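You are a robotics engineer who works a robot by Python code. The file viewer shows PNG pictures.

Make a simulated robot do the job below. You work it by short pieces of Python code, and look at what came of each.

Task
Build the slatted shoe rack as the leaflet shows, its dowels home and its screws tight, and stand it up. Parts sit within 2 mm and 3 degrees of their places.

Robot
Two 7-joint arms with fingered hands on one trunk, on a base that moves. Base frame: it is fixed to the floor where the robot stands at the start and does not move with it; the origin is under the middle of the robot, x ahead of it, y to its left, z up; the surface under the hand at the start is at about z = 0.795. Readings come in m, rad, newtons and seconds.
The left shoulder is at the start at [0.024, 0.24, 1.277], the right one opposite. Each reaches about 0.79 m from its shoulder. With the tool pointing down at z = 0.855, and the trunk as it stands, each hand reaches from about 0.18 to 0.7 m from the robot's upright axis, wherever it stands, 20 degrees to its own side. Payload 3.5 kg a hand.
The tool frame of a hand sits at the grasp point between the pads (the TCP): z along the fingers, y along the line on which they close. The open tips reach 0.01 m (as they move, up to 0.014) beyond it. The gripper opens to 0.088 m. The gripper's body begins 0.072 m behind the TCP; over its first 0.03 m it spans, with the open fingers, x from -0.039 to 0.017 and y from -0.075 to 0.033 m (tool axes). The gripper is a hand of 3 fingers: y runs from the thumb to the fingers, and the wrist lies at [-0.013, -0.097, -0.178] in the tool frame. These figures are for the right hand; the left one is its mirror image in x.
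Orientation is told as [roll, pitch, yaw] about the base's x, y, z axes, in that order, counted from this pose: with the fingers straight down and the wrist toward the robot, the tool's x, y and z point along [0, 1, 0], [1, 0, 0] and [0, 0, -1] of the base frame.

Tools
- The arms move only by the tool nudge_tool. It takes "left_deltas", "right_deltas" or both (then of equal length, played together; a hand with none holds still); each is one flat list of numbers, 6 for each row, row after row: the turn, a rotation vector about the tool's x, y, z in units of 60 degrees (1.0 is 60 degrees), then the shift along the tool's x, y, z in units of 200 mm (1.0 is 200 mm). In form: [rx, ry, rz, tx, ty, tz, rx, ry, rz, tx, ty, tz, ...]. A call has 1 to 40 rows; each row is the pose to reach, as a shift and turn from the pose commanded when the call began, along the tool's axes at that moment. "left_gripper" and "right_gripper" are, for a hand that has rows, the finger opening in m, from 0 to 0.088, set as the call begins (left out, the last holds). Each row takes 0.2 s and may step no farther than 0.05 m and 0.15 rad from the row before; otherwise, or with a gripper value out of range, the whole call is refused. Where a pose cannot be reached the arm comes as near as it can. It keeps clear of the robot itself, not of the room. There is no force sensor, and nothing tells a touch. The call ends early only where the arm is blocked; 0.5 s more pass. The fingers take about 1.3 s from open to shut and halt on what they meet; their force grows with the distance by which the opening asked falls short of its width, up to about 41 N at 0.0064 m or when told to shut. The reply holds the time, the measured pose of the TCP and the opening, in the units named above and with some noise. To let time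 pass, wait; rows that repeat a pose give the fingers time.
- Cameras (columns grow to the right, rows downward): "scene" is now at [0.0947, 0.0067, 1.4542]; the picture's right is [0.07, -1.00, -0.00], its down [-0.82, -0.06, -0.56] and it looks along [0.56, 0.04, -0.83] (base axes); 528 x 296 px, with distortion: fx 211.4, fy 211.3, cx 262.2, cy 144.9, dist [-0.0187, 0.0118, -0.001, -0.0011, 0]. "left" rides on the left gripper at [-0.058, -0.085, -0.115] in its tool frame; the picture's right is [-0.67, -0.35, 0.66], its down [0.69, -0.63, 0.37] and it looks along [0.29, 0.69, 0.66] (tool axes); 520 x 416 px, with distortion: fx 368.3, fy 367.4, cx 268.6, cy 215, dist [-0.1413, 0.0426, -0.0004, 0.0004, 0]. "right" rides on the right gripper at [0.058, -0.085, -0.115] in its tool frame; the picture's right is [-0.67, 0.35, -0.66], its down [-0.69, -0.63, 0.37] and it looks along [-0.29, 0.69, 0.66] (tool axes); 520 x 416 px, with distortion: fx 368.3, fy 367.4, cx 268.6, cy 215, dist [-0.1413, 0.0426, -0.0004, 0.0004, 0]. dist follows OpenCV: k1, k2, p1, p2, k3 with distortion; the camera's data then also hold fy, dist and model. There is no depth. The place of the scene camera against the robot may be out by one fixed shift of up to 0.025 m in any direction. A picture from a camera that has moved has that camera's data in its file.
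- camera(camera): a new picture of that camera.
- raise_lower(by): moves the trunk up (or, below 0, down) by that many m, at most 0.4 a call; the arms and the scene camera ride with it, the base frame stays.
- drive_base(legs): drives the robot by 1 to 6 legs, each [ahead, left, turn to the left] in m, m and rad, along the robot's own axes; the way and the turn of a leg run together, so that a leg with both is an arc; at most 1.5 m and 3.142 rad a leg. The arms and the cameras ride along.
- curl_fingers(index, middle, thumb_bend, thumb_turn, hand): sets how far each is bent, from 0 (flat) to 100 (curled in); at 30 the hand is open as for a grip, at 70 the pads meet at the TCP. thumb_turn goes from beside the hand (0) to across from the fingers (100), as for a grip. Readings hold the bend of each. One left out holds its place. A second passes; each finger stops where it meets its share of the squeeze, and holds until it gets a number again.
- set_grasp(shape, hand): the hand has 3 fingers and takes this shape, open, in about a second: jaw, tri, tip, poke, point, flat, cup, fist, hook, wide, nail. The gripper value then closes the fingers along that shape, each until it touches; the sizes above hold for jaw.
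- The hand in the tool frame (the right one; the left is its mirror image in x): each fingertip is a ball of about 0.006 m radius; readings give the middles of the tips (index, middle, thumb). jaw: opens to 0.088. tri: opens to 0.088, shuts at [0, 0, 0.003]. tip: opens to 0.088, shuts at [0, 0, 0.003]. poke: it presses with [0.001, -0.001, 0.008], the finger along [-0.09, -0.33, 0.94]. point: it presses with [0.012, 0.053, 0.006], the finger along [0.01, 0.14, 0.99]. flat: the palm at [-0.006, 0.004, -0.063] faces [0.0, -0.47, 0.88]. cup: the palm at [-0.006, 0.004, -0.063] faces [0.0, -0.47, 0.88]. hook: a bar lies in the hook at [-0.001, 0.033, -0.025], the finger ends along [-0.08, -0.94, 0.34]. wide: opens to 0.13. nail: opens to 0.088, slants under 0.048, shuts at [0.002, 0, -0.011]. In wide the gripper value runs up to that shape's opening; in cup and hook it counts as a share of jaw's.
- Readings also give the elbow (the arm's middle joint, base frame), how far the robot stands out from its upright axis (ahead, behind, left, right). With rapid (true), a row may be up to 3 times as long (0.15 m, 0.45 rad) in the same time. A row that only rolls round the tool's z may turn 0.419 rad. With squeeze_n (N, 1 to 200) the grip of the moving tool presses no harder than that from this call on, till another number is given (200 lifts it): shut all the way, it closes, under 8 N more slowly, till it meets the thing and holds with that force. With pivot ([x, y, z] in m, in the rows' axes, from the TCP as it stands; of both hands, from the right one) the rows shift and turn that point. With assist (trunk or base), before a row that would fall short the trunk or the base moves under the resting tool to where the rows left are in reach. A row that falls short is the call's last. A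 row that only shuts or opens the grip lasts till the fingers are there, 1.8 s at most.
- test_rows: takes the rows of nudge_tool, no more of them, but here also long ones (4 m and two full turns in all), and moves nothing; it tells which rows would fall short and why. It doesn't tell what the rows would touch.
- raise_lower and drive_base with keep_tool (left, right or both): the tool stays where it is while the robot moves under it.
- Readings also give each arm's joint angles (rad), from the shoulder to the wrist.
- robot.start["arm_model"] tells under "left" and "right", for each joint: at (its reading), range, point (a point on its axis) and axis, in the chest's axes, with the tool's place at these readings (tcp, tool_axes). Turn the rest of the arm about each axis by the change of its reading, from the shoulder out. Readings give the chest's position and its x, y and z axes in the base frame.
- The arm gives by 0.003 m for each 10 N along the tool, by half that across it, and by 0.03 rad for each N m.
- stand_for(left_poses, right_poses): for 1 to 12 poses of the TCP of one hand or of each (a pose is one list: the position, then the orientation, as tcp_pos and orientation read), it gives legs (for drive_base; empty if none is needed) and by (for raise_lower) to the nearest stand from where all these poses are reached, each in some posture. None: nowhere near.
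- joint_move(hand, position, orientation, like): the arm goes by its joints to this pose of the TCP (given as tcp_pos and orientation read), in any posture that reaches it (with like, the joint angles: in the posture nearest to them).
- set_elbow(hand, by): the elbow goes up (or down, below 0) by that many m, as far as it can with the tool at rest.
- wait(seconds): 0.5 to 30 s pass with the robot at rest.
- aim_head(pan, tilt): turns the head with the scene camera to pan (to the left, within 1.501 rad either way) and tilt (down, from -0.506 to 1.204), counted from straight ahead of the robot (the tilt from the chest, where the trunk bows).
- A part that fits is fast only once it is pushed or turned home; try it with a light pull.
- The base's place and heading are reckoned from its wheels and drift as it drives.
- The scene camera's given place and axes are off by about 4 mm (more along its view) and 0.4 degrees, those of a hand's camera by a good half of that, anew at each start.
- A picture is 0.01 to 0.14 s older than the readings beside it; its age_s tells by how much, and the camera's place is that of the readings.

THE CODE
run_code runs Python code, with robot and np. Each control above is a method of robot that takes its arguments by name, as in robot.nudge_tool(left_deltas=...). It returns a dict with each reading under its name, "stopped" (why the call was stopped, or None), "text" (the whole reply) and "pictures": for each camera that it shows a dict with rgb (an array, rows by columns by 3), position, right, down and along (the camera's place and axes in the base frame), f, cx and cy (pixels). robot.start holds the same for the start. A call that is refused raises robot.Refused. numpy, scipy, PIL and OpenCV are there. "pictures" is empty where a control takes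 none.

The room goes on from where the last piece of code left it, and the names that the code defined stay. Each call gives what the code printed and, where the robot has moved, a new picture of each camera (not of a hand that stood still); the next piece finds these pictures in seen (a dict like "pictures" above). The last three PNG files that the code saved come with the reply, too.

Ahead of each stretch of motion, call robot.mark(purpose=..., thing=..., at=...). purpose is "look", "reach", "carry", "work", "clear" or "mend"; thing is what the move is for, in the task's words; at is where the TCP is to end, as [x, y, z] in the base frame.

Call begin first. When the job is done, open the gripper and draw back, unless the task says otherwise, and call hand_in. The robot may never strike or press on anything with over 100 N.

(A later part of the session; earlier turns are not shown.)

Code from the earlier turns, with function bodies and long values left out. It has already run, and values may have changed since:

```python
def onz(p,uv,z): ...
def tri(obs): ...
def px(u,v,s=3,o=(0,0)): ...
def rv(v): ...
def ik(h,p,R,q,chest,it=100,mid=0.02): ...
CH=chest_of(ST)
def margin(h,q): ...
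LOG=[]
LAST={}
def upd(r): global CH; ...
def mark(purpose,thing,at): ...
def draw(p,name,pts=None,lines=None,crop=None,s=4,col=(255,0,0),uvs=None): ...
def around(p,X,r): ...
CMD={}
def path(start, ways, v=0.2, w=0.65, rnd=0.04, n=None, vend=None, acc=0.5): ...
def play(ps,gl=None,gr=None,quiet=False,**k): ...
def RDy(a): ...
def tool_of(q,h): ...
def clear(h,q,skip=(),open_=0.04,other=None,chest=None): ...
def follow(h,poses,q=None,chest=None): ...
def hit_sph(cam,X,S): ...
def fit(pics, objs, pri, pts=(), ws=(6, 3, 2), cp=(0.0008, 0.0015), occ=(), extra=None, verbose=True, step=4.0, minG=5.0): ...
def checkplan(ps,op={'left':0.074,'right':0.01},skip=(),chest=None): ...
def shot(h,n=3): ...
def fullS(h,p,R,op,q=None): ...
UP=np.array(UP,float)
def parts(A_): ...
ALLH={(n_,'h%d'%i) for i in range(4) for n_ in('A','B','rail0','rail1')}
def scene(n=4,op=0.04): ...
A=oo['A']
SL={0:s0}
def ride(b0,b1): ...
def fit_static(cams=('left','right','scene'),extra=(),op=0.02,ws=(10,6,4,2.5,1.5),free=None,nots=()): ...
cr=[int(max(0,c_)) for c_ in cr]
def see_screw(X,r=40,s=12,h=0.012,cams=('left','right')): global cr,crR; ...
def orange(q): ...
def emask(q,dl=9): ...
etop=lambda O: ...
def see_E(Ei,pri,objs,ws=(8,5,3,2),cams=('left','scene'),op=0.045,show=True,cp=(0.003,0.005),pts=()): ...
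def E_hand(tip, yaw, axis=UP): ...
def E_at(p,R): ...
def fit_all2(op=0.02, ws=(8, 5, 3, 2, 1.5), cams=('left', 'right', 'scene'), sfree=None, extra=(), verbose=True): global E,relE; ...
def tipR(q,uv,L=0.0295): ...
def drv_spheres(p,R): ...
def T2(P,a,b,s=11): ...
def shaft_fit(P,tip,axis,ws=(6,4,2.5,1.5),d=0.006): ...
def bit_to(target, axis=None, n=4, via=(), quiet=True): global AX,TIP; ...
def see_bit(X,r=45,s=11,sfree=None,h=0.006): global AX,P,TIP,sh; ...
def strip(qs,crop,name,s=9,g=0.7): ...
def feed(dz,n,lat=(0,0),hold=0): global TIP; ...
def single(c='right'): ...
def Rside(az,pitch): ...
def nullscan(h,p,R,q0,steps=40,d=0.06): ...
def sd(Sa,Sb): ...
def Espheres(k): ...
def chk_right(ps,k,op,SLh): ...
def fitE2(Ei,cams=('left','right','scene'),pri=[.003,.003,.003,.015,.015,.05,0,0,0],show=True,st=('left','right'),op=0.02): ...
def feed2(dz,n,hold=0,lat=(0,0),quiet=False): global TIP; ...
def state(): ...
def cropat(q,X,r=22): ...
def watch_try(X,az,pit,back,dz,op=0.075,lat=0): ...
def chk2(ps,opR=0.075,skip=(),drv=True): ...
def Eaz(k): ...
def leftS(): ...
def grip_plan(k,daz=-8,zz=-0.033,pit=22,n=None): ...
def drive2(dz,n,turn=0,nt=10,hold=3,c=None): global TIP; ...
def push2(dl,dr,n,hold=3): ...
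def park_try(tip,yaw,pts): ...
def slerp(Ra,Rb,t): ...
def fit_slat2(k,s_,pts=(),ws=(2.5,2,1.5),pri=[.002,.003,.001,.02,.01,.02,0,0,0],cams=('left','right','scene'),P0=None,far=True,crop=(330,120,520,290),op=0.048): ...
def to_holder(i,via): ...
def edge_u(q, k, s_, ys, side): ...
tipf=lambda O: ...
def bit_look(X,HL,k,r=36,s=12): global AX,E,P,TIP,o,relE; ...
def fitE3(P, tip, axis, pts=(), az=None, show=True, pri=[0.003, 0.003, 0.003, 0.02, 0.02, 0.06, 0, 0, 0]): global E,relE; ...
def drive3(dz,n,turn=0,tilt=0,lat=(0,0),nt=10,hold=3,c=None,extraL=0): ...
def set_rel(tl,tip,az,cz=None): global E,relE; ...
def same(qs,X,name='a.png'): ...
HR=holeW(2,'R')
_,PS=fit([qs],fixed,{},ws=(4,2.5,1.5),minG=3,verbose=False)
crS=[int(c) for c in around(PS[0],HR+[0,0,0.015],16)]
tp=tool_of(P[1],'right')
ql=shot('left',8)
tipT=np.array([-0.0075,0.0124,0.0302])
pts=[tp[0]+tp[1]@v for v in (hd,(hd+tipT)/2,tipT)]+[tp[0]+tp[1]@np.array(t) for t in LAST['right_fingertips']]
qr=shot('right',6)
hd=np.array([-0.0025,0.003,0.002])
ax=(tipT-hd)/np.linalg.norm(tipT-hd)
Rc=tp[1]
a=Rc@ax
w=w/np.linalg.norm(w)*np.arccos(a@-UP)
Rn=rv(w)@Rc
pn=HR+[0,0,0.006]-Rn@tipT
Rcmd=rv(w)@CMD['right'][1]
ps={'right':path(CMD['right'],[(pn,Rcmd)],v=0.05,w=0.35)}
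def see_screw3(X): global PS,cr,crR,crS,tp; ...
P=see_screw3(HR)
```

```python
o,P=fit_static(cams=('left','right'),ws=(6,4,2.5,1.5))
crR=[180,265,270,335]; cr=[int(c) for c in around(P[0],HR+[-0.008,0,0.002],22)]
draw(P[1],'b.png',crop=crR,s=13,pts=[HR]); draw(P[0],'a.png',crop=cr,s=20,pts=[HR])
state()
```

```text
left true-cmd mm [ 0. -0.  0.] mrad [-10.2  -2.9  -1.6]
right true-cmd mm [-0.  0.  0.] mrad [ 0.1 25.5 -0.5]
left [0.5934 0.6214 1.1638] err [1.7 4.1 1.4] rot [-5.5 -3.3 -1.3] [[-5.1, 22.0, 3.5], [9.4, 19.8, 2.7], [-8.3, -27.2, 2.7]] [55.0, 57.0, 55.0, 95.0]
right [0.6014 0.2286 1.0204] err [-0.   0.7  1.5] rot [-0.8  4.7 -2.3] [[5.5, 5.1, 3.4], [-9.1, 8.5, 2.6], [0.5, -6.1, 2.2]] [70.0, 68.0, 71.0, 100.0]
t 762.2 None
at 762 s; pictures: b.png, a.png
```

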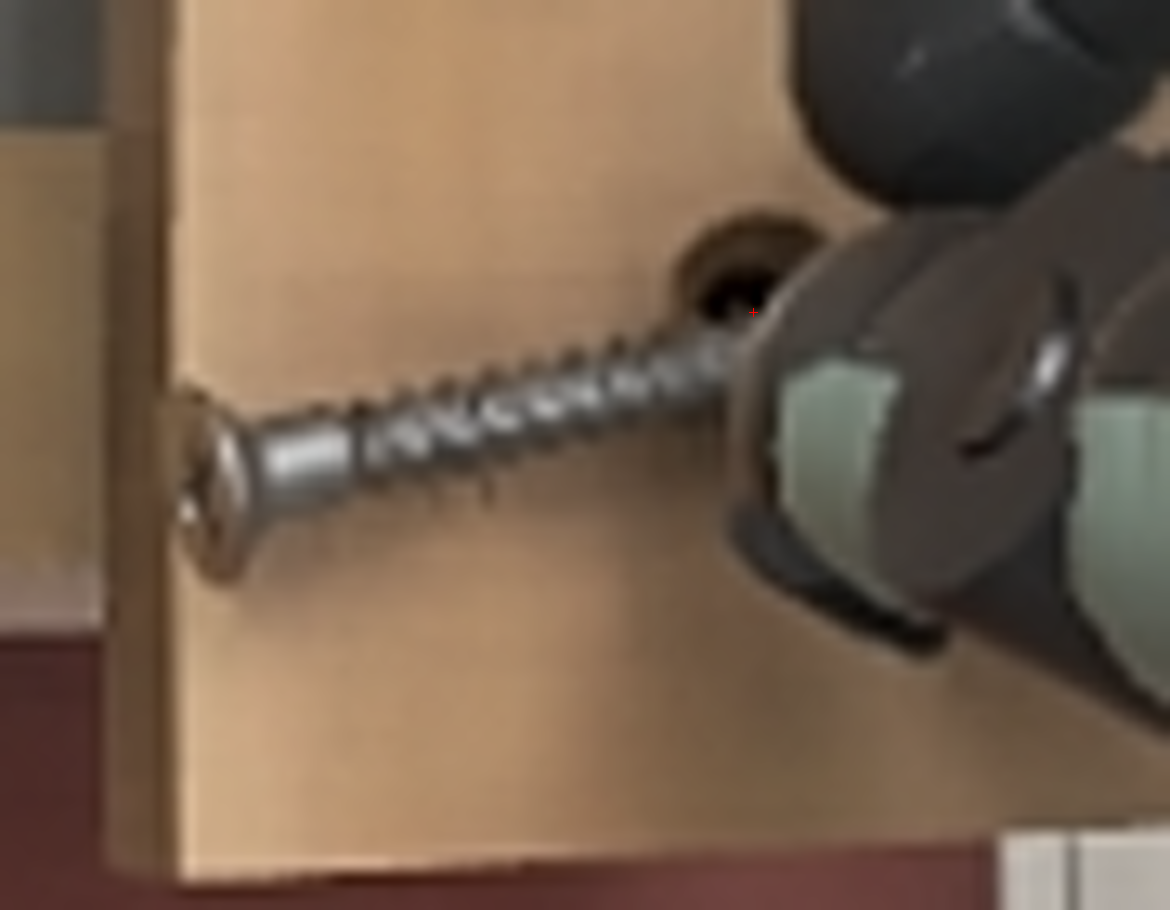

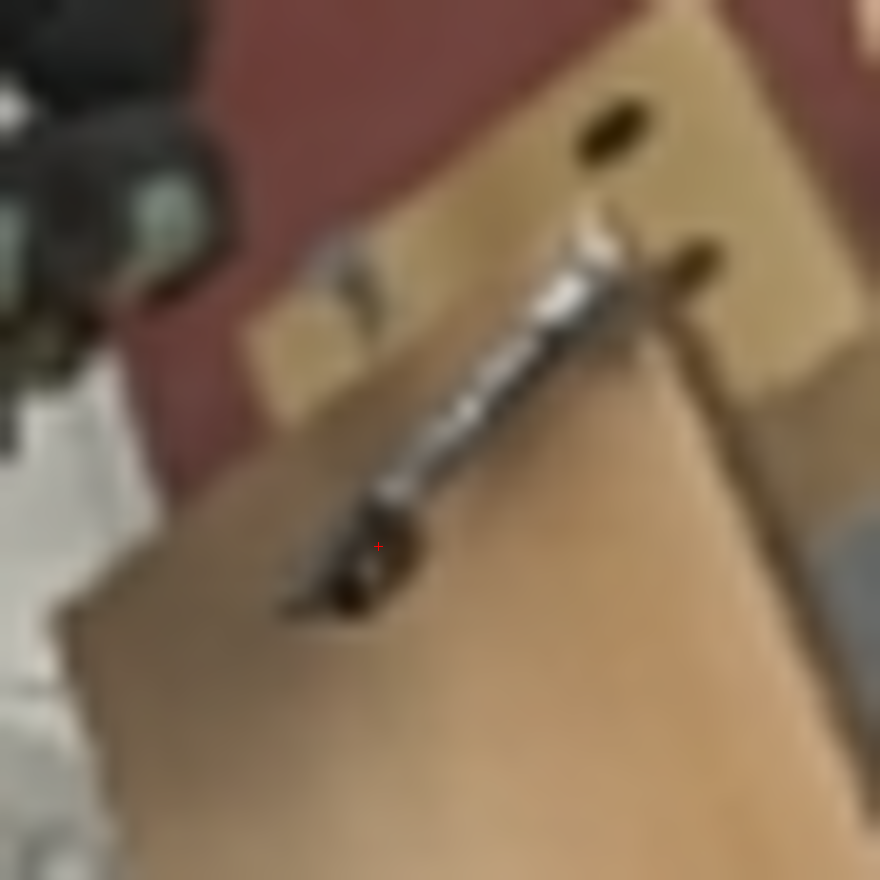

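```python
zs=0.9793
h1=onz(P[1],px(205,485,s=13,o=crR[:2]),zs+0.004); m1=onz(P[1],px(735,362,s=13,o=crR[:2]),zs+0.002); m0=onz(P[1],px(310,462,s=13,o=crR[:2]),zs+0.0036)
h0=onz(P[0],px(612,255,s=20,o=cr[:2]),zs+0.004); t0=onz(P[0],px(285,603,s=20,o=cr[:2]),zs+0.0012)
for n_,v_ in dict(h1=h1,m0=m0,m1=m1,h0=h0,t0=t0).items(): print(n_,((np.ravel(v_)-HR)*1e3).round(1))
print(tri([(P[0],px(612,255,s=20,o=cr[:2])),(P[1],px(205,485,s=13,o=crR[:2]))]))
print(set((l['right_shape'],l['left_shape']) for l in LOG))
for l in LOG:
    if l['right_shape']!='jaw': print(l['clock'],l['right_shape'],l['right_grip_width'],(np.array(l['right_fingertips'])*1e3).round(1).tolist(),l['right_bend'])
```

```text
h1 [-22.6  -7.2   4.3]
m0 [-18.6  -6.3   3.9]
m1 [-1.5 -2.2  2.3]
h0 [-23.1  -5.6   4.3]
t0 [7.1 1.  1.5]
(array([0.5807, 0.222 , 0.9823]), [0.0002, 0.0002])
{('fingers', 'jaw'), ('nail', 'jaw'), ('jaw', 'jaw'), ('tip', 'jaw')}
19.0 tip 0.0791 [[2.4, 44.0, 4.0], [-6.7, -3.9, -39.1], [-0.9, -40.7, 3.6]] [34.0, 93.0, 33.0, 99.0]
20.8 tip 0.0189 [[0.2, 14.4, 4.6], [-6.7, -2.6, -40.2], [0.3, -17.2, 3.1]] [61.0, 93.0, 61.0, 100.0]
22.1 tip 0.0186 [[0.2, 14.4, 4.6], [-6.7, -2.6, -40.2], [0.3, -17.2, 3.1]] [60.0, 93.0, 61.0, 100.0]
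23.1 tip 0.0186 [[0.2, 14.4, 4.6], [-6.7, -2.6, -40.2], [0.3, -17.2, 3.1]] [60.0, 93.0, 61.0, 100.0]
24.2 tip 0.0014 [[5.7, 4.9, 4.3], [-6.6, -3.2, -42.7], [-0.8, -8.8, 1.6]] [69.0, 95.0, 68.0, 100.0]
29.0 tip 0.0186 [[-0.2, 15.6, 4.5], [-7.8, -3.7, -40.2], [0.5, -16.9, 2.9]] [60.0, 93.0, 61.0, 100.0]
31.4 tip 0.0189 [[-0.2, 15.6, 4.5], [-7.8, -3.7, -40.2], [0.5, -16.9, 2.9]] [60.0, 93.0, 61.0, 100.0]
32.9 tip 0.0 [[2.2, 2.4, 3.4], [-7.0, -2.8, -43.3], [-0.3, -12.3, 3.2]] [68.0, 95.0, 67.0, 100.0]
47.4 tip 0.0 [[2.2, 0.7, 2.5], [-7.3, -2.7, -46.5], [-0.4, -7.3, 3.2]] [71.0, 98.0, 70.0, 100.0]
50.3 tip 0.0178 [[0.0, 15.8, 3.4], [-6.9, -3.1, -39.8], [-0.4, -17.1, 3.5]] [60.0, 93.0, 63.0, 100.0]
51.7 tip 0.0178 [[0.0, 15.8, 3.4], [-6.9, -3.1, -39.8], [-0.4, -17.1, 3.5]] [60.0, 93.0, 63.0, 100.0]
52.6 nail 0.0831 [[0.6, 45.0, 3.9], [-6.9, -3.1, -39.8], [0.2, -48.7, 1.8]] [33.0, 93.0, 33.0, 98.0]
56.1 nail 0.0179 [[1.5, 14.8, -9.8], [-6.9, -3.1, -39.8], [1.6, -16.2, -12.2]] [72.0, 93.0, 50.0, 100.0]
512.5 fingers 0.0005 [[4.9, 6.0, 3.5], [-8.8, 5.9, 2.2], [-0.3, -8.9, 2.5]] [70.0, 70.0, 69.0, 100.0]
514.9 fingers 0.0005 [[5.1, 6.1, 4.3], [-8.8, 5.9, 2.2], [0.1, -7.0, 2.3]] [69.0, 70.0, 70.0, 100.0]
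518.6 fingers 0.0005 [[5.1, 6.1, 4.3], [-8.8, 5.9, 2.2], [0.0, -6.9, 1.9]] [69.0, 70.0, 70.0, 100.0]
520.1 fingers 0.0005 [[5.1, 7.0, 3.8], [-8.8, 5.9, 2.2], [0.0, -6.9, 1.9]] [68.0, 70.0, 70.0, 100.0]
521.9 fingers 0.0005 [[5.1, 7.0, 3.8], [-8.8, 5.9, 2.2], [0.0, -6.9, 1.9]] [68.0, 70.0, 70.0, 100.0]
523.4 fingers 0.0005 [[4.8, 6.9, 3.9], [-8.8, 5.9, 2.2], [0.3, -6.7, 3.0]] [68.0, 70.0, 70.0, 100.0]
622.6 fingers 0.0 [[5.3, 2.7, 3.6], [-10.9, 2.5, 2.8], [-0.3, -6.0, 2.7]] [68.0, 71.0, 70.0, 100.0]
624.4 fingers 0.0005 [[6.0, 8.0, 4.3], [-10.3, 6.6, 3.9], [0.6, -6.4, 3.1]] [67.0, 69.0, 70.0, 100.0]
629.8 fingers 0.0003 [[4.3, 7.7, 4.1], [-10.3, 6.6, 3.9], [0.6, -6.4, 3.1]] [66.0, 69.0, 70.0, 100.0]
632.6 fingers 0.0013 [[5.3, 8.8, 4.9], [-10.3, 6.6, 3.9], [0.6, -6.4, 3.1]] [65.0, 69.0, 70.0, 100.0]
634.6 fingers 0.0012 [[4.9, 7.6, 5.2], [-10.3, 6.6, 3.9], [0.6, -6.4, 3.1]] [65.0, 69.0, 70.0, 100.0]
636.0 fingers 0.0121 [[4.9, 14.0, 5.3], [-10.1, 7.8, 4.1], [0.5, -12.7, 1.5]] [61.0, 67.0, 64.0, 100.0]
643.7 fingers 0.0021 [[4.9, 7.4, 4.5], [-9.5, 6.0, 2.5], [-1.9, -8.9, 3.1]] [67.0, 70.0, 70.0, 100.0]
645.6 fingers 0.0005 [[4.9, 7.4, 4.5], [-9.5, 6.0, 2.5], [0.0, -6.9, 3.1]] [67.0, 70.0, 70.0, 100.0]
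650.0 fingers 0.0004 [[4.9, 7.4, 4.5], [-9.5, 6.0, 2.5], [0.0, -6.9, 3.1]] [67.0, 70.0, 70.0, 100.0]
651.3 fingers 0.0004 [[4.9, 7.4, 4.5], [-9.5, 6.0, 2.5], [0.0, -6.9, 3.1]] [67.0, 70.0, 70.0, 100.0]
652.8 fingers 0.0004 [[4.9, 7.4, 4.5], [-9.5, 6.0, 2.5], [0.0, -6.9, 3.1]] [67.0, 70.0, 70.0, 100.0]
754.6 fingers 0.0001 [[5.0, 4.2, 2.5], [-8.2, 7.1, 3.4], [-0.9, -6.9, 1.7]] [71.0, 69.0, 69.0, 100.0]
756.0 fingers 0.0001 [[5.5, 5.1, 3.4], [-9.1, 8.5, 2.6], [0.5, -6.1, 2.2]] [70.0, 68.0, 71.0, 100.0]
760.4 fingers 0.0001 [[5.5, 5.1, 3.4], [-9.1, 8.5, 2.6], [0.5, -6.1, 2.2]] [70.0, 68.0, 71.0, 100.0]
762.2 fingers 0.0001 [[5.5, 5.1, 3.4], [-9.1, 8.5, 2.6], [0.5, -6.1, 2.2]] [70.0, 68.0, 71.0, 100.0]
at 762 s; pictures: none, as the robot has not moved
```

```python
SH=HR+np.array([-0.0228,-0.0072,0.0043]); ST=HR+np.array([0.0071,0.0,0.0015])
sd=(ST-SH); print(np.linalg.norm(sd),np.degrees(np.arctan2(sd[1],sd[0]))); sd/=np.linalg.norm(sd)
GP=SH+sd*0.0115
Rn=RDy(103.5); NP=np.array([0.0016,-0.0005,-0.011])
pg=np.array([GP[0],GP[1],zs+0.006])-Rn@NP; print(pg)
ps={'right':path(CMD['right'],[(pg+[0,0,0.028],slerp(CMD['right'][1],Rn,0.7)),(pg+[0,0,0.014],Rn)],v=0.12,w=0.6,rnd=0.02)}
checkplan(ps,op={'left':0.04,'right':0.015})
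qg=follow('right',ps['right'])[0][-1]
for az in (70,80,90,103.5,115):
  for pit in (0,10):
    R=Rside(az,pit); p=HR+[0,0,0.02]-R@NP
    pp=path((pg,Rn),[(pg+[0,0,0.05],Rn),(p+[0,0,0.03],R),(p,R)],v=0.15)
    q=qg; e=0; mm=9
    for a_,b_ in pp:
        q,e_=ik('right',a_,b_,q,CH); e=max(e,e_); mm=min(mm,margin('right',q))
    print(az,pit,R[:,0].round(2),q.round(2),round(e,4),round(mm,2),clear('right',q,open_=0.004,skip=('s2','s1','B')))
```

```text
0.03088187170493399 13.539210530207173
[0.5931 0.2255 0.9743]
right ik err 0.0001 max dq [0.02 0.02 0.03 0.03 0.04 0.03 0.13] end [ 0.78  0.69 -0.57  1.44  2.15 -1.84 -0.62] [(24, 's2'), (23, 's2'), (21, 's2'), (18, 's2'), (16, 's2'), (14, 's2'), (11, 's2'), (7, 's2'), (3, 's2'), (0, 's2'), (-1, 's2')]
every row is in reach
70 0 [0. 0. 1.] [ 0.04  0.47 -0.29  1.72  2.05 -0.28  0.11] 0.0002 0.45 (0.031, 's0')
70 10 [0.06 0.16 0.98] [ 0.07  0.58 -0.36  1.82  1.2  -0.26  0.95] 0.0001 0.56 (0.037, 's0')
80 0 [0. 0. 1.] [ 0.11  0.52 -0.29  1.62  2.29 -0.52  0.07] 0.0001 0.38 (0.049, 's0')
80 10 [0.03 0.17 0.98] [ 0.14  0.66 -0.38  1.72  1.92 -0.39  0.37] 0.0002 0.51 (0.053, 's0')
90 0 [0. 0. 1.] [ 0.2   0.58 -0.32  1.5   2.47 -0.75  0.06] 0.0001 0.3 (0.062, 's0')
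90 10 [0.   0.17 0.98] [ 0.21  0.66 -0.36  1.6   2.21 -0.66  0.23] 0.0001 0.45 (0.064, 's0')
103.5 0 [-0.  0.  1.] [ 0.35  0.63 -0.41  1.3   2.7  -1.07  0.08] 0.0001 0.16 (0.078, 's0')
103.5 10 [-0.04  0.17  0.98] [ 0.35  0.68 -0.41  1.4   2.49 -0.99  0.15] 0.0001 0.33 (0.081, 's0')
115 0 [-0.  0.  1.] [ 0.49  0.61 -0.48  1.09  2.83 -1.39  0.15] 0.0001 0.03 (0.082, 'trunk')
115 10 [-0.07  0.16  0.98] [ 0.5   0.68 -0.5   1.2   2.68 -1.28  0.14] 0.0001 0.18 (0.085, 'trunk')
at 762 s; pictures: scene
```

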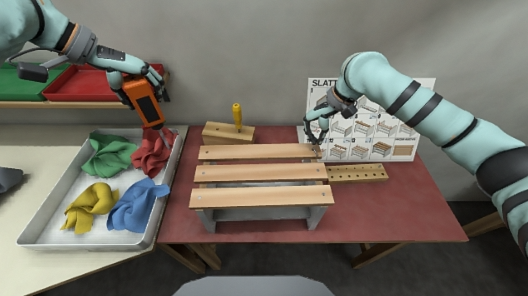

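```python
mark('mend','dropped screw',pg)
r=upd(robot.set_grasp(shape='nail',hand='right'))
play(ps,gr=0.015,squeeze_n=5)
state()
o,P=fit_static(cams=('left','right'),ws=(6,4,2.5,1.5))
tp=tool_of(P[1],'right')
tips=[tp[0]+tp[1]@np.array(t) for t in LAST['right_fingertips']]
crR=[int(c) for c in around(P[1],GP+[0,0,0.005],55)]; cr=[int(max(0,c)) for c in around(P[0],GP+[0,0,0.008],28)]
draw(P[1],'b.png',crop=crR,s=10,pts=[HR,SH,ST,GP,tips[0],tips[2]]); draw(P[0],'a.png',crop=cr,s=16,pts=[HR,SH,ST,GP,tips[0],tips[2]])
print(((tips[0]+tips[2])/2-GP)*1e3)
```

```text
right n 11 at [0.5914 0.2276 0.9892] err mm [-1.7  2.1  0.9] rot [-0.004  0.01   0.   ] grip 0.0156 q [ 0.78  0.7  -0.57  1.46  2.16 -1.86 -0.59]
["right joints allow a turn about the tool's z of: [2.967, -3.491]"]
left [0.5936 0.6213 1.1638] err [1.8 4.  1.4] rot [-6.4 -3.7 -1.3] [[-5.1, 22.0, 3.5], [9.4, 19.8, 2.7], [-7.0, -27.0, 3.3]] [55.0, 57.0, 55.0, 96.0]
right [0.5914 0.2276 0.9892] err [-1.7  2.1  0.9] rot [-3.5 10.5  0.3] [[1.8, 13.6, -10.6], [-7.0, -3.1, -40.0], [2.4, -13.9, -11.4]] [72.0, 93.0, 50.0, 100.0]
t 765.7 None
left true-cmd mm [ 0.2 -0.1 -0. ] mrad [-10.3  -2.8  -1.6]
right true-cmd mm [-2.3 -0.2  1.1] mrad [-0.3 11.5  1.9]
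[-2.7105 -0.0045 18.1158]
at 766 s; pictures: scene, right, b.png, a.png
```

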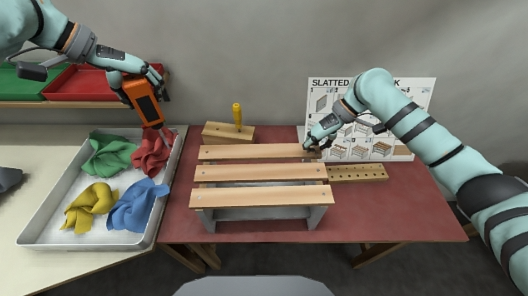

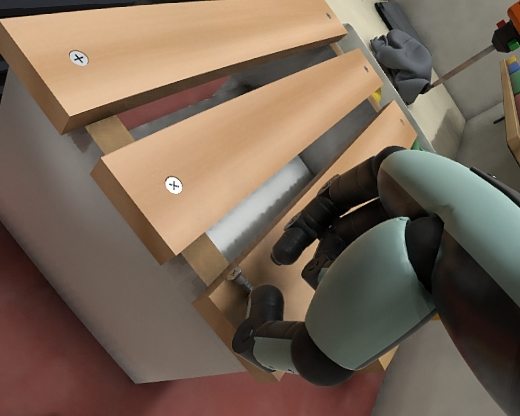

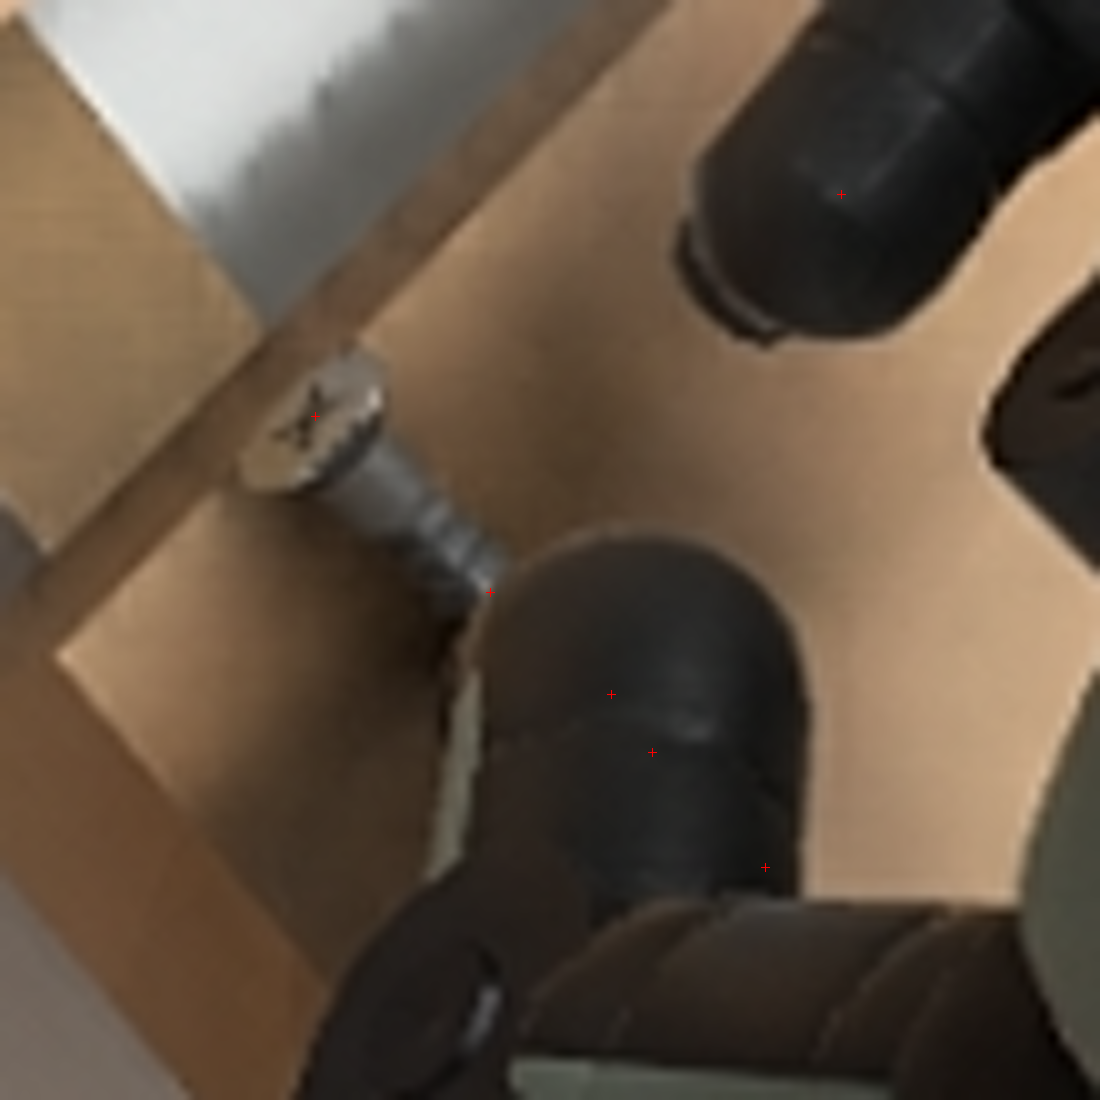

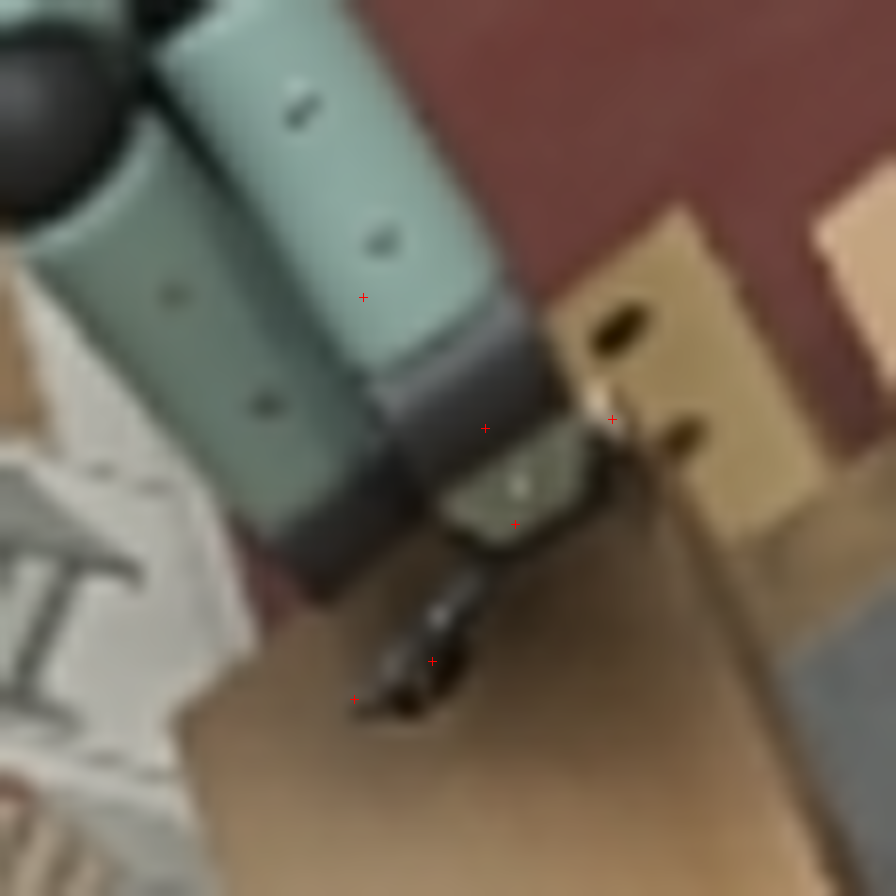

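```python
mid=(tips[0]+tips[2])/2
tgt=np.array([GP[0],GP[1],zs+0.0052])
p0,R0=CMD['right']; pg=p0+(tgt-mid)
play({'right':path(CMD['right'],[(pg+[0,0,0.006],R0),(pg,R0)],v=0.03,rnd=0.003)})
state()
def see_nail():
    global o,P,tp,tips,cr,crR
    c0=CMD['right']
    o,P=fit_static(cams=('left','right'),ws=(6,4,2.5,1.5)); tp=tool_of(P[1],'right')
    tips=[tp[0]+tp[1]@np.array(t) for t in LAST['right_fingertips']]
    mid=(tips[0]+tips[2])/2
    crR=[int(c) for c in around(P[1],mid,50)]; cr=[int(max(0,c)) for c in around(P[0],mid,28)]
    draw(P[1],'b.png',crop=crR,s=10,pts=[HR,SH,ST,GP,tips[0],tips[2]]); draw(P[0],'a.png',crop=cr,s=16,pts=[HR,SH,ST,GP,tips[0],tips[2]])
    print('mid-GP',((mid-GP)*1e3).round(1),'tips over slat',[round((t[2]-zs)*1e3,1) for t in tips]); return c0
c0=see_nail()
```

```text
right n 6 at [0.5945 0.2292 0.9733] err mm [ 1.   3.9 -0.2] rot [-0.006  0.011 -0.002] grip 0.0159 q [ 0.77  0.67 -0.57  1.42  2.13 -1.84 -0.63]
["right joints allow a turn about the tool's z of: [2.967, -3.316]"]
left [0.5931 0.6216 1.1638] err [1.1 4.5 1.4] rot [-6.4 -3.7 -1.3] [[-5.1, 22.0, 3.5], [9.4, 19.8, 2.7], [-7.0, -27.0, 3.3]] [55.0, 57.0, 55.0, 96.0]
right [0.5945 0.2292 0.9733] err [ 1.   3.9 -0.2] rot [-5.7 11.  -1.7] [[1.8, 13.6, -10.6], [-6.6, -2.8, -38.0], [2.4, -13.9, -11.4]] [73.0, 93.0, 50.0, 100.0]
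t 767.2 None
left true-cmd mm [-0.5  0.4  0.1] mrad [-10.4  -2.9  -1.5]
right true-cmd mm [0.4 1.8 0.5] mrad [-0.9 17.9  1.4]
mid-GP [0.4 1.8 2.7] tips over slat [np.float64(5.4), np.float64(32.6), np.float64(6.1)]
at 767 s; pictures: scene, right, b.png, a.png
```

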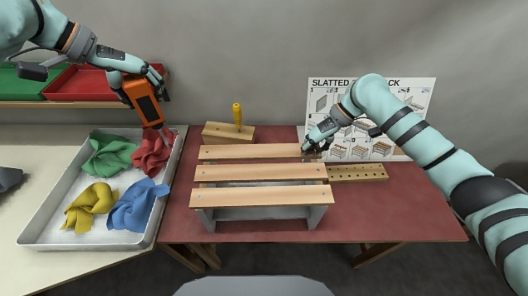

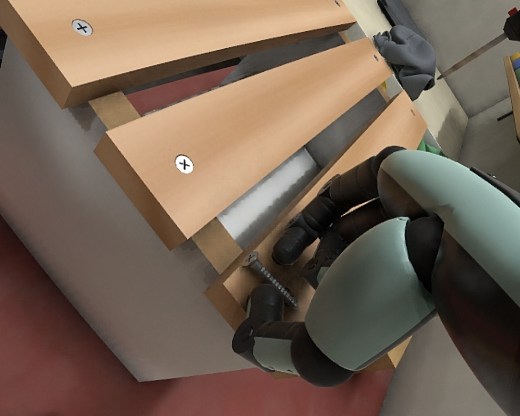

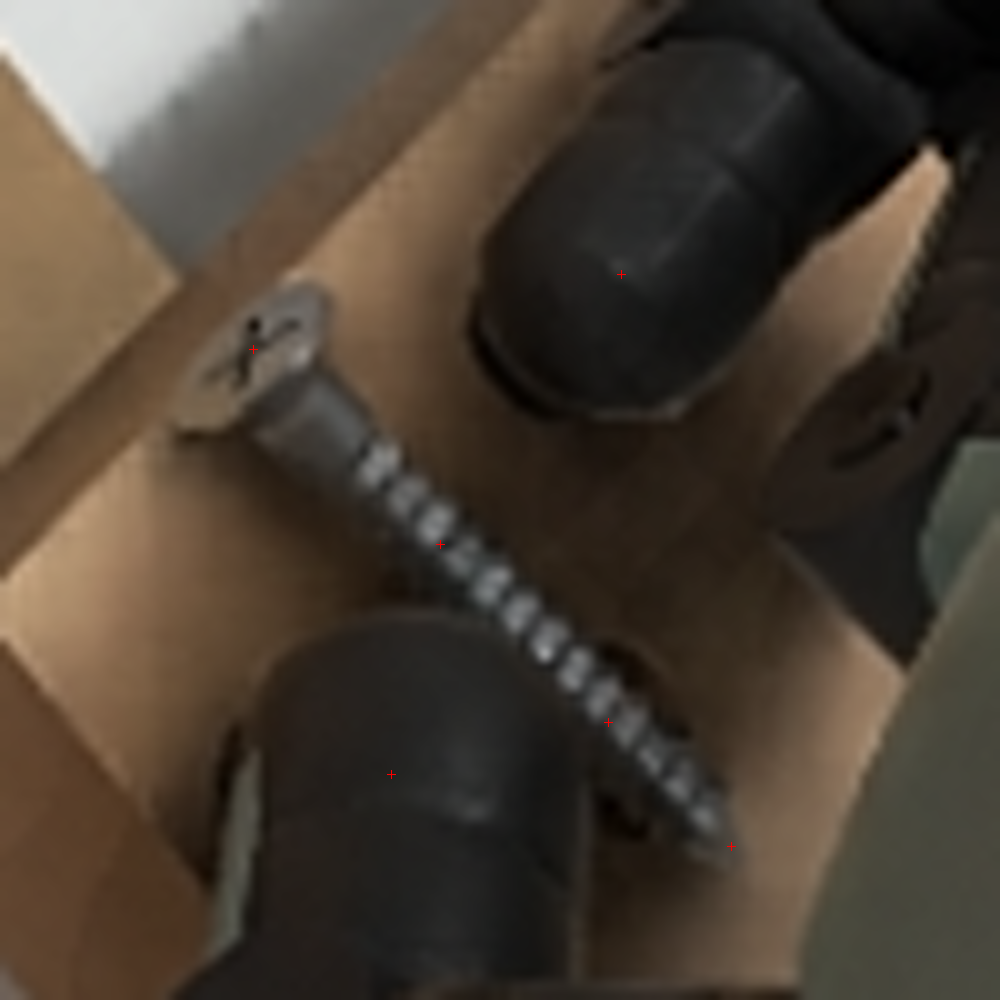

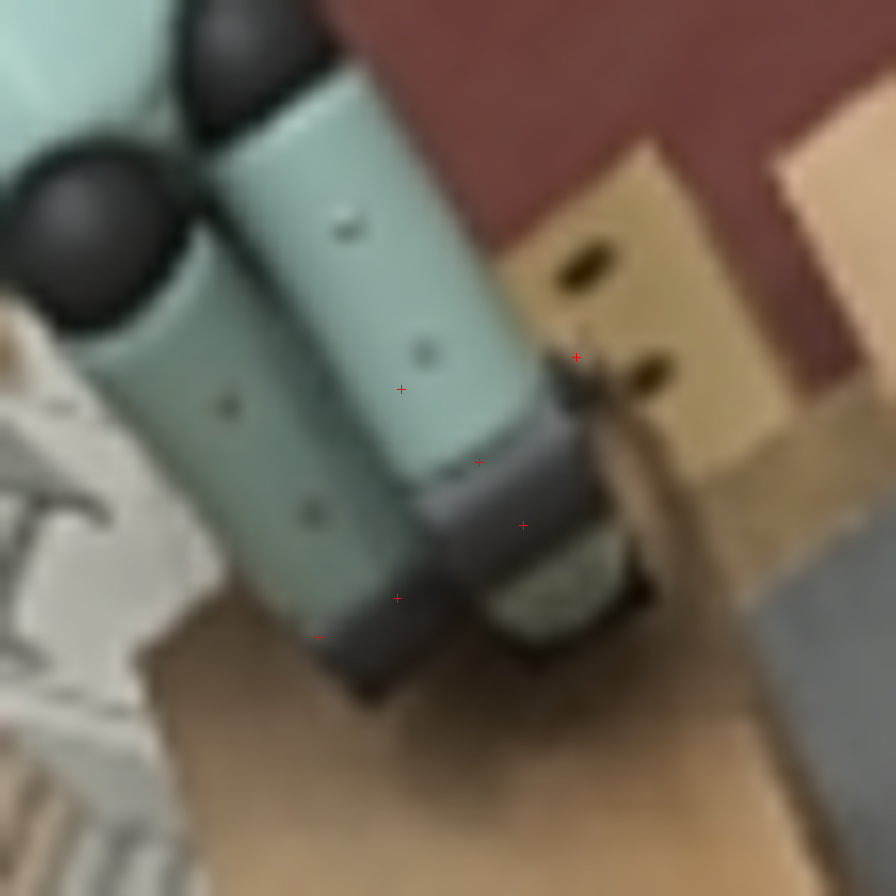

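```python
p0,R0=CMD['right']; y_=R0[:,1]*[1,1,0]
sh=-y_*0.0015
zb=tp[0][2]
play({'right':[(p0+[0,0,0.0008],R0),(p0+sh+[0,0,0.0008],R0),(p0+sh+[0,0,0.0003],R0),(p0+sh-[0,0,0.002],R0)]})
state(); c0=see_nail(); print('sank',(zb-tp[0][2])*1e3)
```

```text
right n 4 at [0.5957 0.2274 0.9739] err mm [1.4 1.8 1.9] rot [-0.003  0.011  0.002] grip 0.0164 q [ 0.77  0.67 -0.57  1.4   2.13 -1.84 -0.64]
["right joints allow a turn about the tool's z of: [2.967, -3.316]"]
left [0.5918 0.6203 1.1645] err [0.3 2.8 2. ] rot [-6.4 -3.7 -1.3] [[-5.1, 22.0, 3.5], [9.4, 19.8, 2.7], [-7.0, -27.0, 3.3]] [55.0, 57.0, 55.0, 96.0]
right [0.5957 0.2274 0.9739] err [1.4 1.8 1.9] rot [-2.6 10.7  2.3] [[2.4, 13.6, -11.4], [-6.6, -2.8, -38.0], [2.1, -14.3, -11.3]] [72.0, 93.0, 50.0, 100.0]
t 768.5 None
left true-cmd mm [ 0.6  0.6 -0.4] mrad [-11.3  -0.3  -1.9]
right true-cmd mm [0.9 0.1 2.1] mrad [ 1.7 15.1  2. ]
mid-GP [1.6 0.2 3.2] tips over slat [np.float64(6.3), np.float64(32.7), np.float64(6.1)]
sank -0.12201370778397447
at 769 s; pictures: scene, b.png, a.png
```

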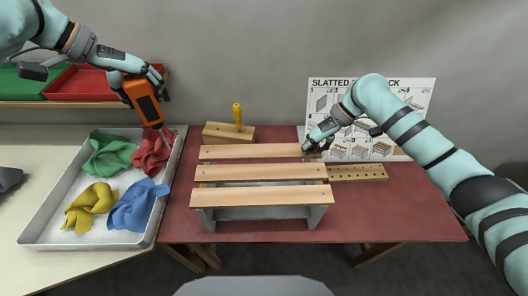

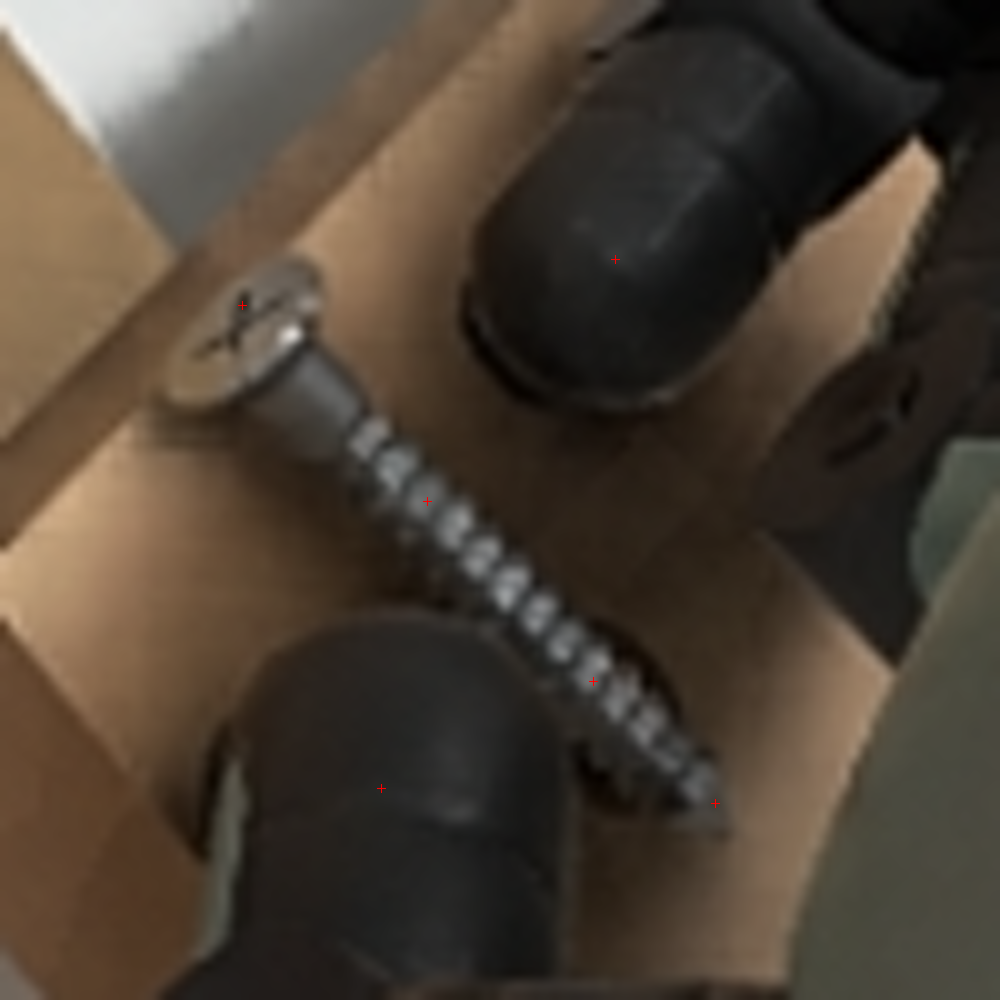

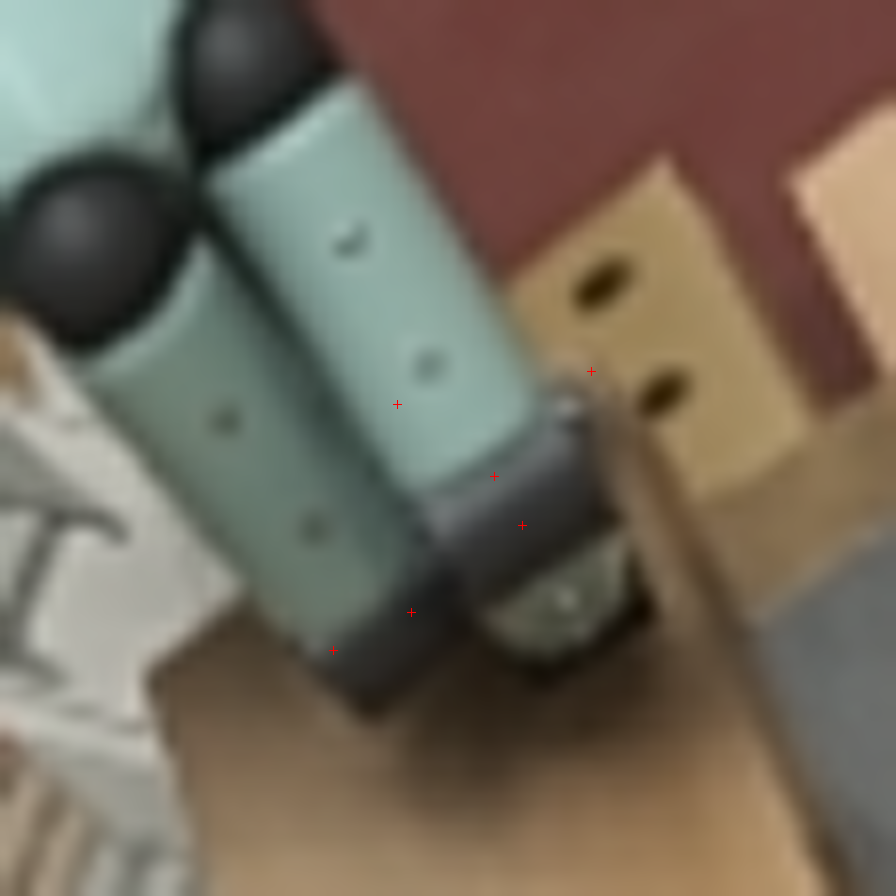

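```python
play({'right':[CMD['right']]},gr=0.0,squeeze_n=5)
state(); c0=see_nail()
```

```text
right n 1 at [0.596  0.2279 0.9736] err mm [ 0.8  2.2 -0.5] rot [-0.003  0.011  0.002] grip 0.0079 q [ 0.77  0.67 -0.57  1.41  2.13 -1.84 -0.64]
["right joints allow a turn about the tool's z of: [2.967, -3.316]"]
left [0.5923 0.6204 1.1644] err [0.2 2.3 2.3] rot [-6.4 -3.7 -1.3] [[-5.1, 22.0, 3.5], [9.4, 19.8, 2.7], [-7.0, -27.0, 3.3]] [55.0, 57.0, 55.0, 96.0]
right [0.596  0.2279 0.9736] err [ 0.8  2.2 -0.5] rot [-2.6 10.7  2.3] [[2.9, 8.1, -10.4], [-6.6, -2.8, -38.0], [2.5, -9.5, -11.6]] [74.0, 93.0, 50.0, 100.0]
t 769.5 None
left true-cmd mm [-0.   0.4  0.1] mrad [-11.3  -0.2  -1.7]
right true-cmd mm [ 0.   0.5 -0. ] mrad [ 1.5 14.5  1.5]
mid-GP [1.3 0.3 2.8] tips over slat [np.float64(5.3), np.float64(32.7), np.float64(6.4)]
at 770 s; pictures: scene, right, b.png, a.png
```

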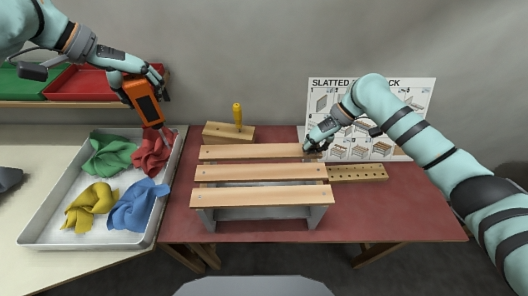

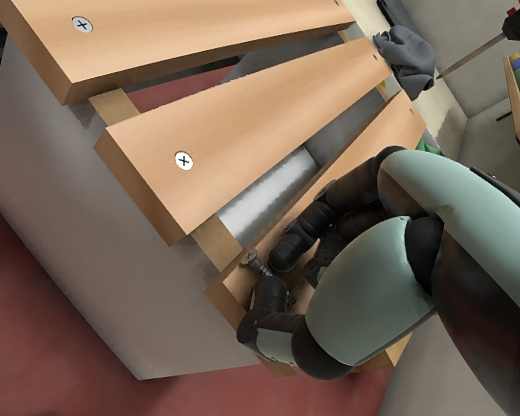

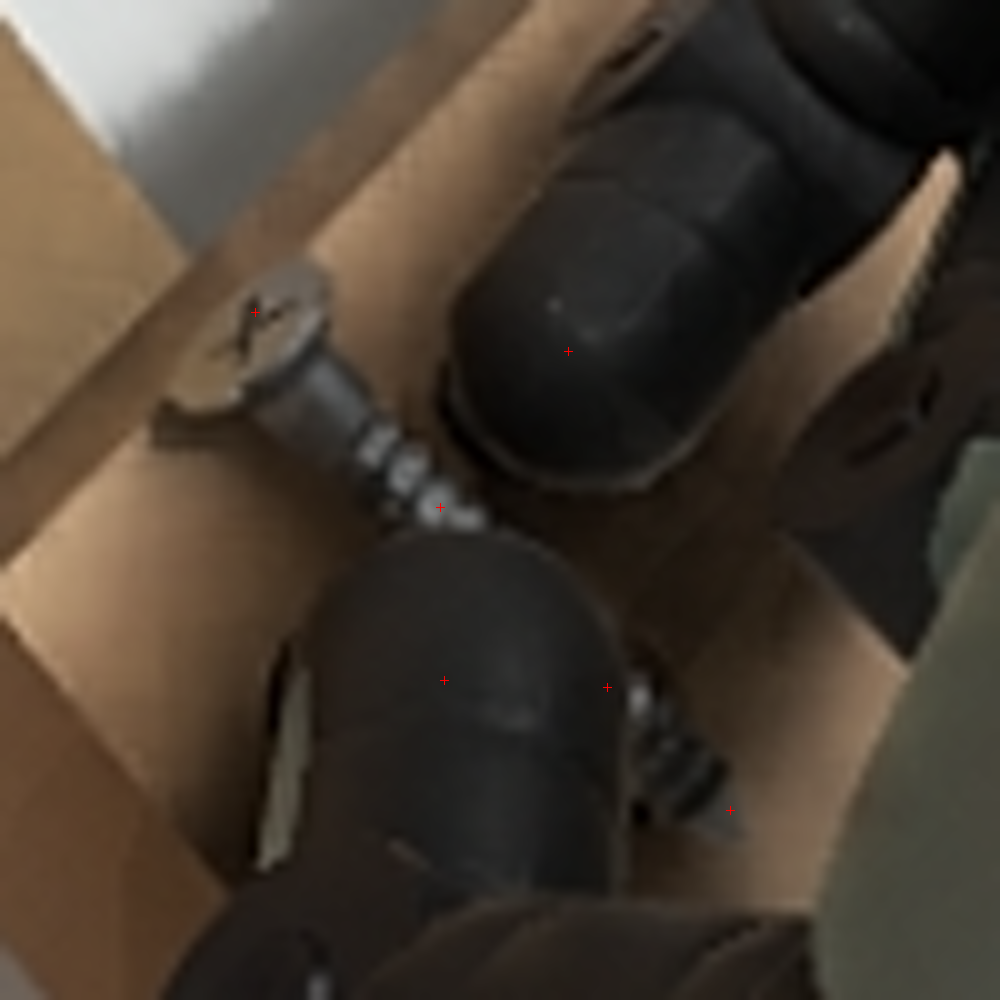

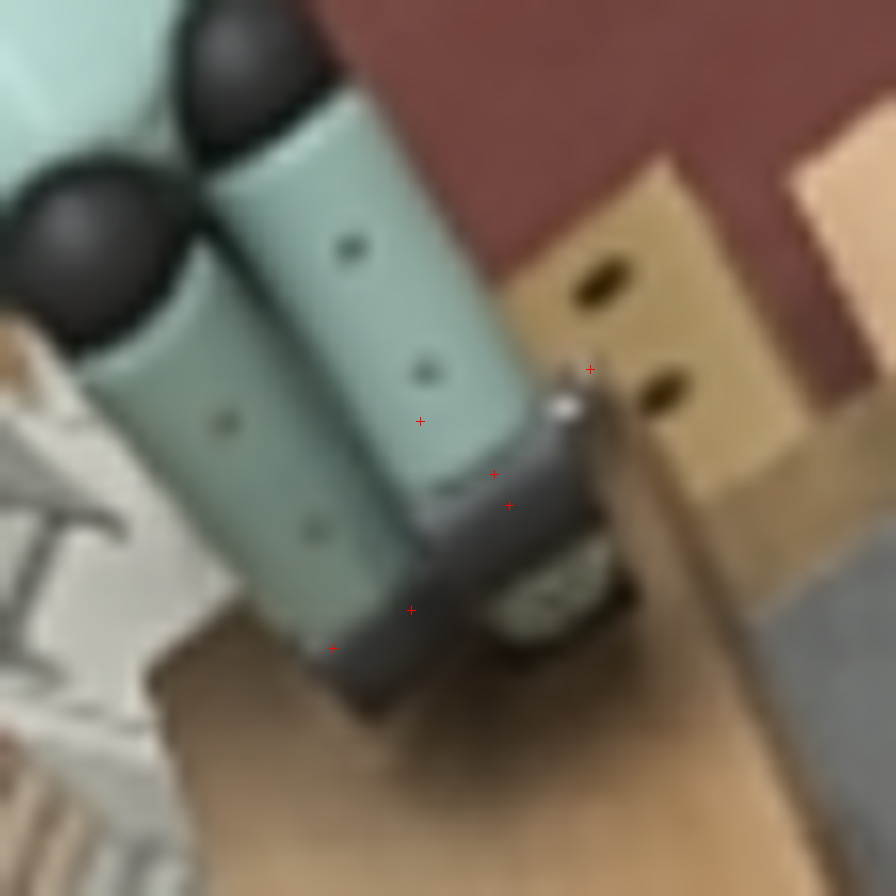

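```python
p0,R0=CMD['right']
play({'right':[(p0+[0,0,0.0015],R0)]*3})
state(); c0=see_nail()
```

```text
right n 3 at [0.5966 0.2271 0.9725] err mm [ 1.3  0.8 -3.1] rot [-0.004  0.01   0.002] grip 0.0016 q [ 0.77  0.67 -0.57  1.41  2.13 -1.84 -0.64]
["right joints allow a turn about the tool's z of: [2.967, -3.316]"]
left [0.5926 0.6194 1.1644] err [0.6 1.  2.2] rot [-6.4 -3.7 -1.3] [[-5.1, 22.0, 3.5], [9.4, 19.8, 2.7], [-7.0, -27.0, 3.3]] [55.0, 57.0, 55.0, 96.0]
right [0.5966 0.2271 0.9725] err [ 1.3  0.8 -3.1] rot [-3.6 10.5  2.3] [[3.5, 4.9, -10.6], [-6.9, -2.4, -44.0], [1.9, -7.7, -12.1]] [76.0, 96.0, 52.0, 100.0]
t 770.6 None
left true-cmd mm [ 0.4 -0.4  0. ] mrad [-11.2   0.7  -1.9]
right true-cmd mm [ 0.1 -0.9 -1.7] mrad [ 0.3 14.1  1.6]
mid-GP [ 1.5 -1.3  2.9] tips over slat [np.float64(5.2), np.float64(38.4), np.float64(6.6)]
at 771 s; pictures: scene, right, b.png, a.png
```

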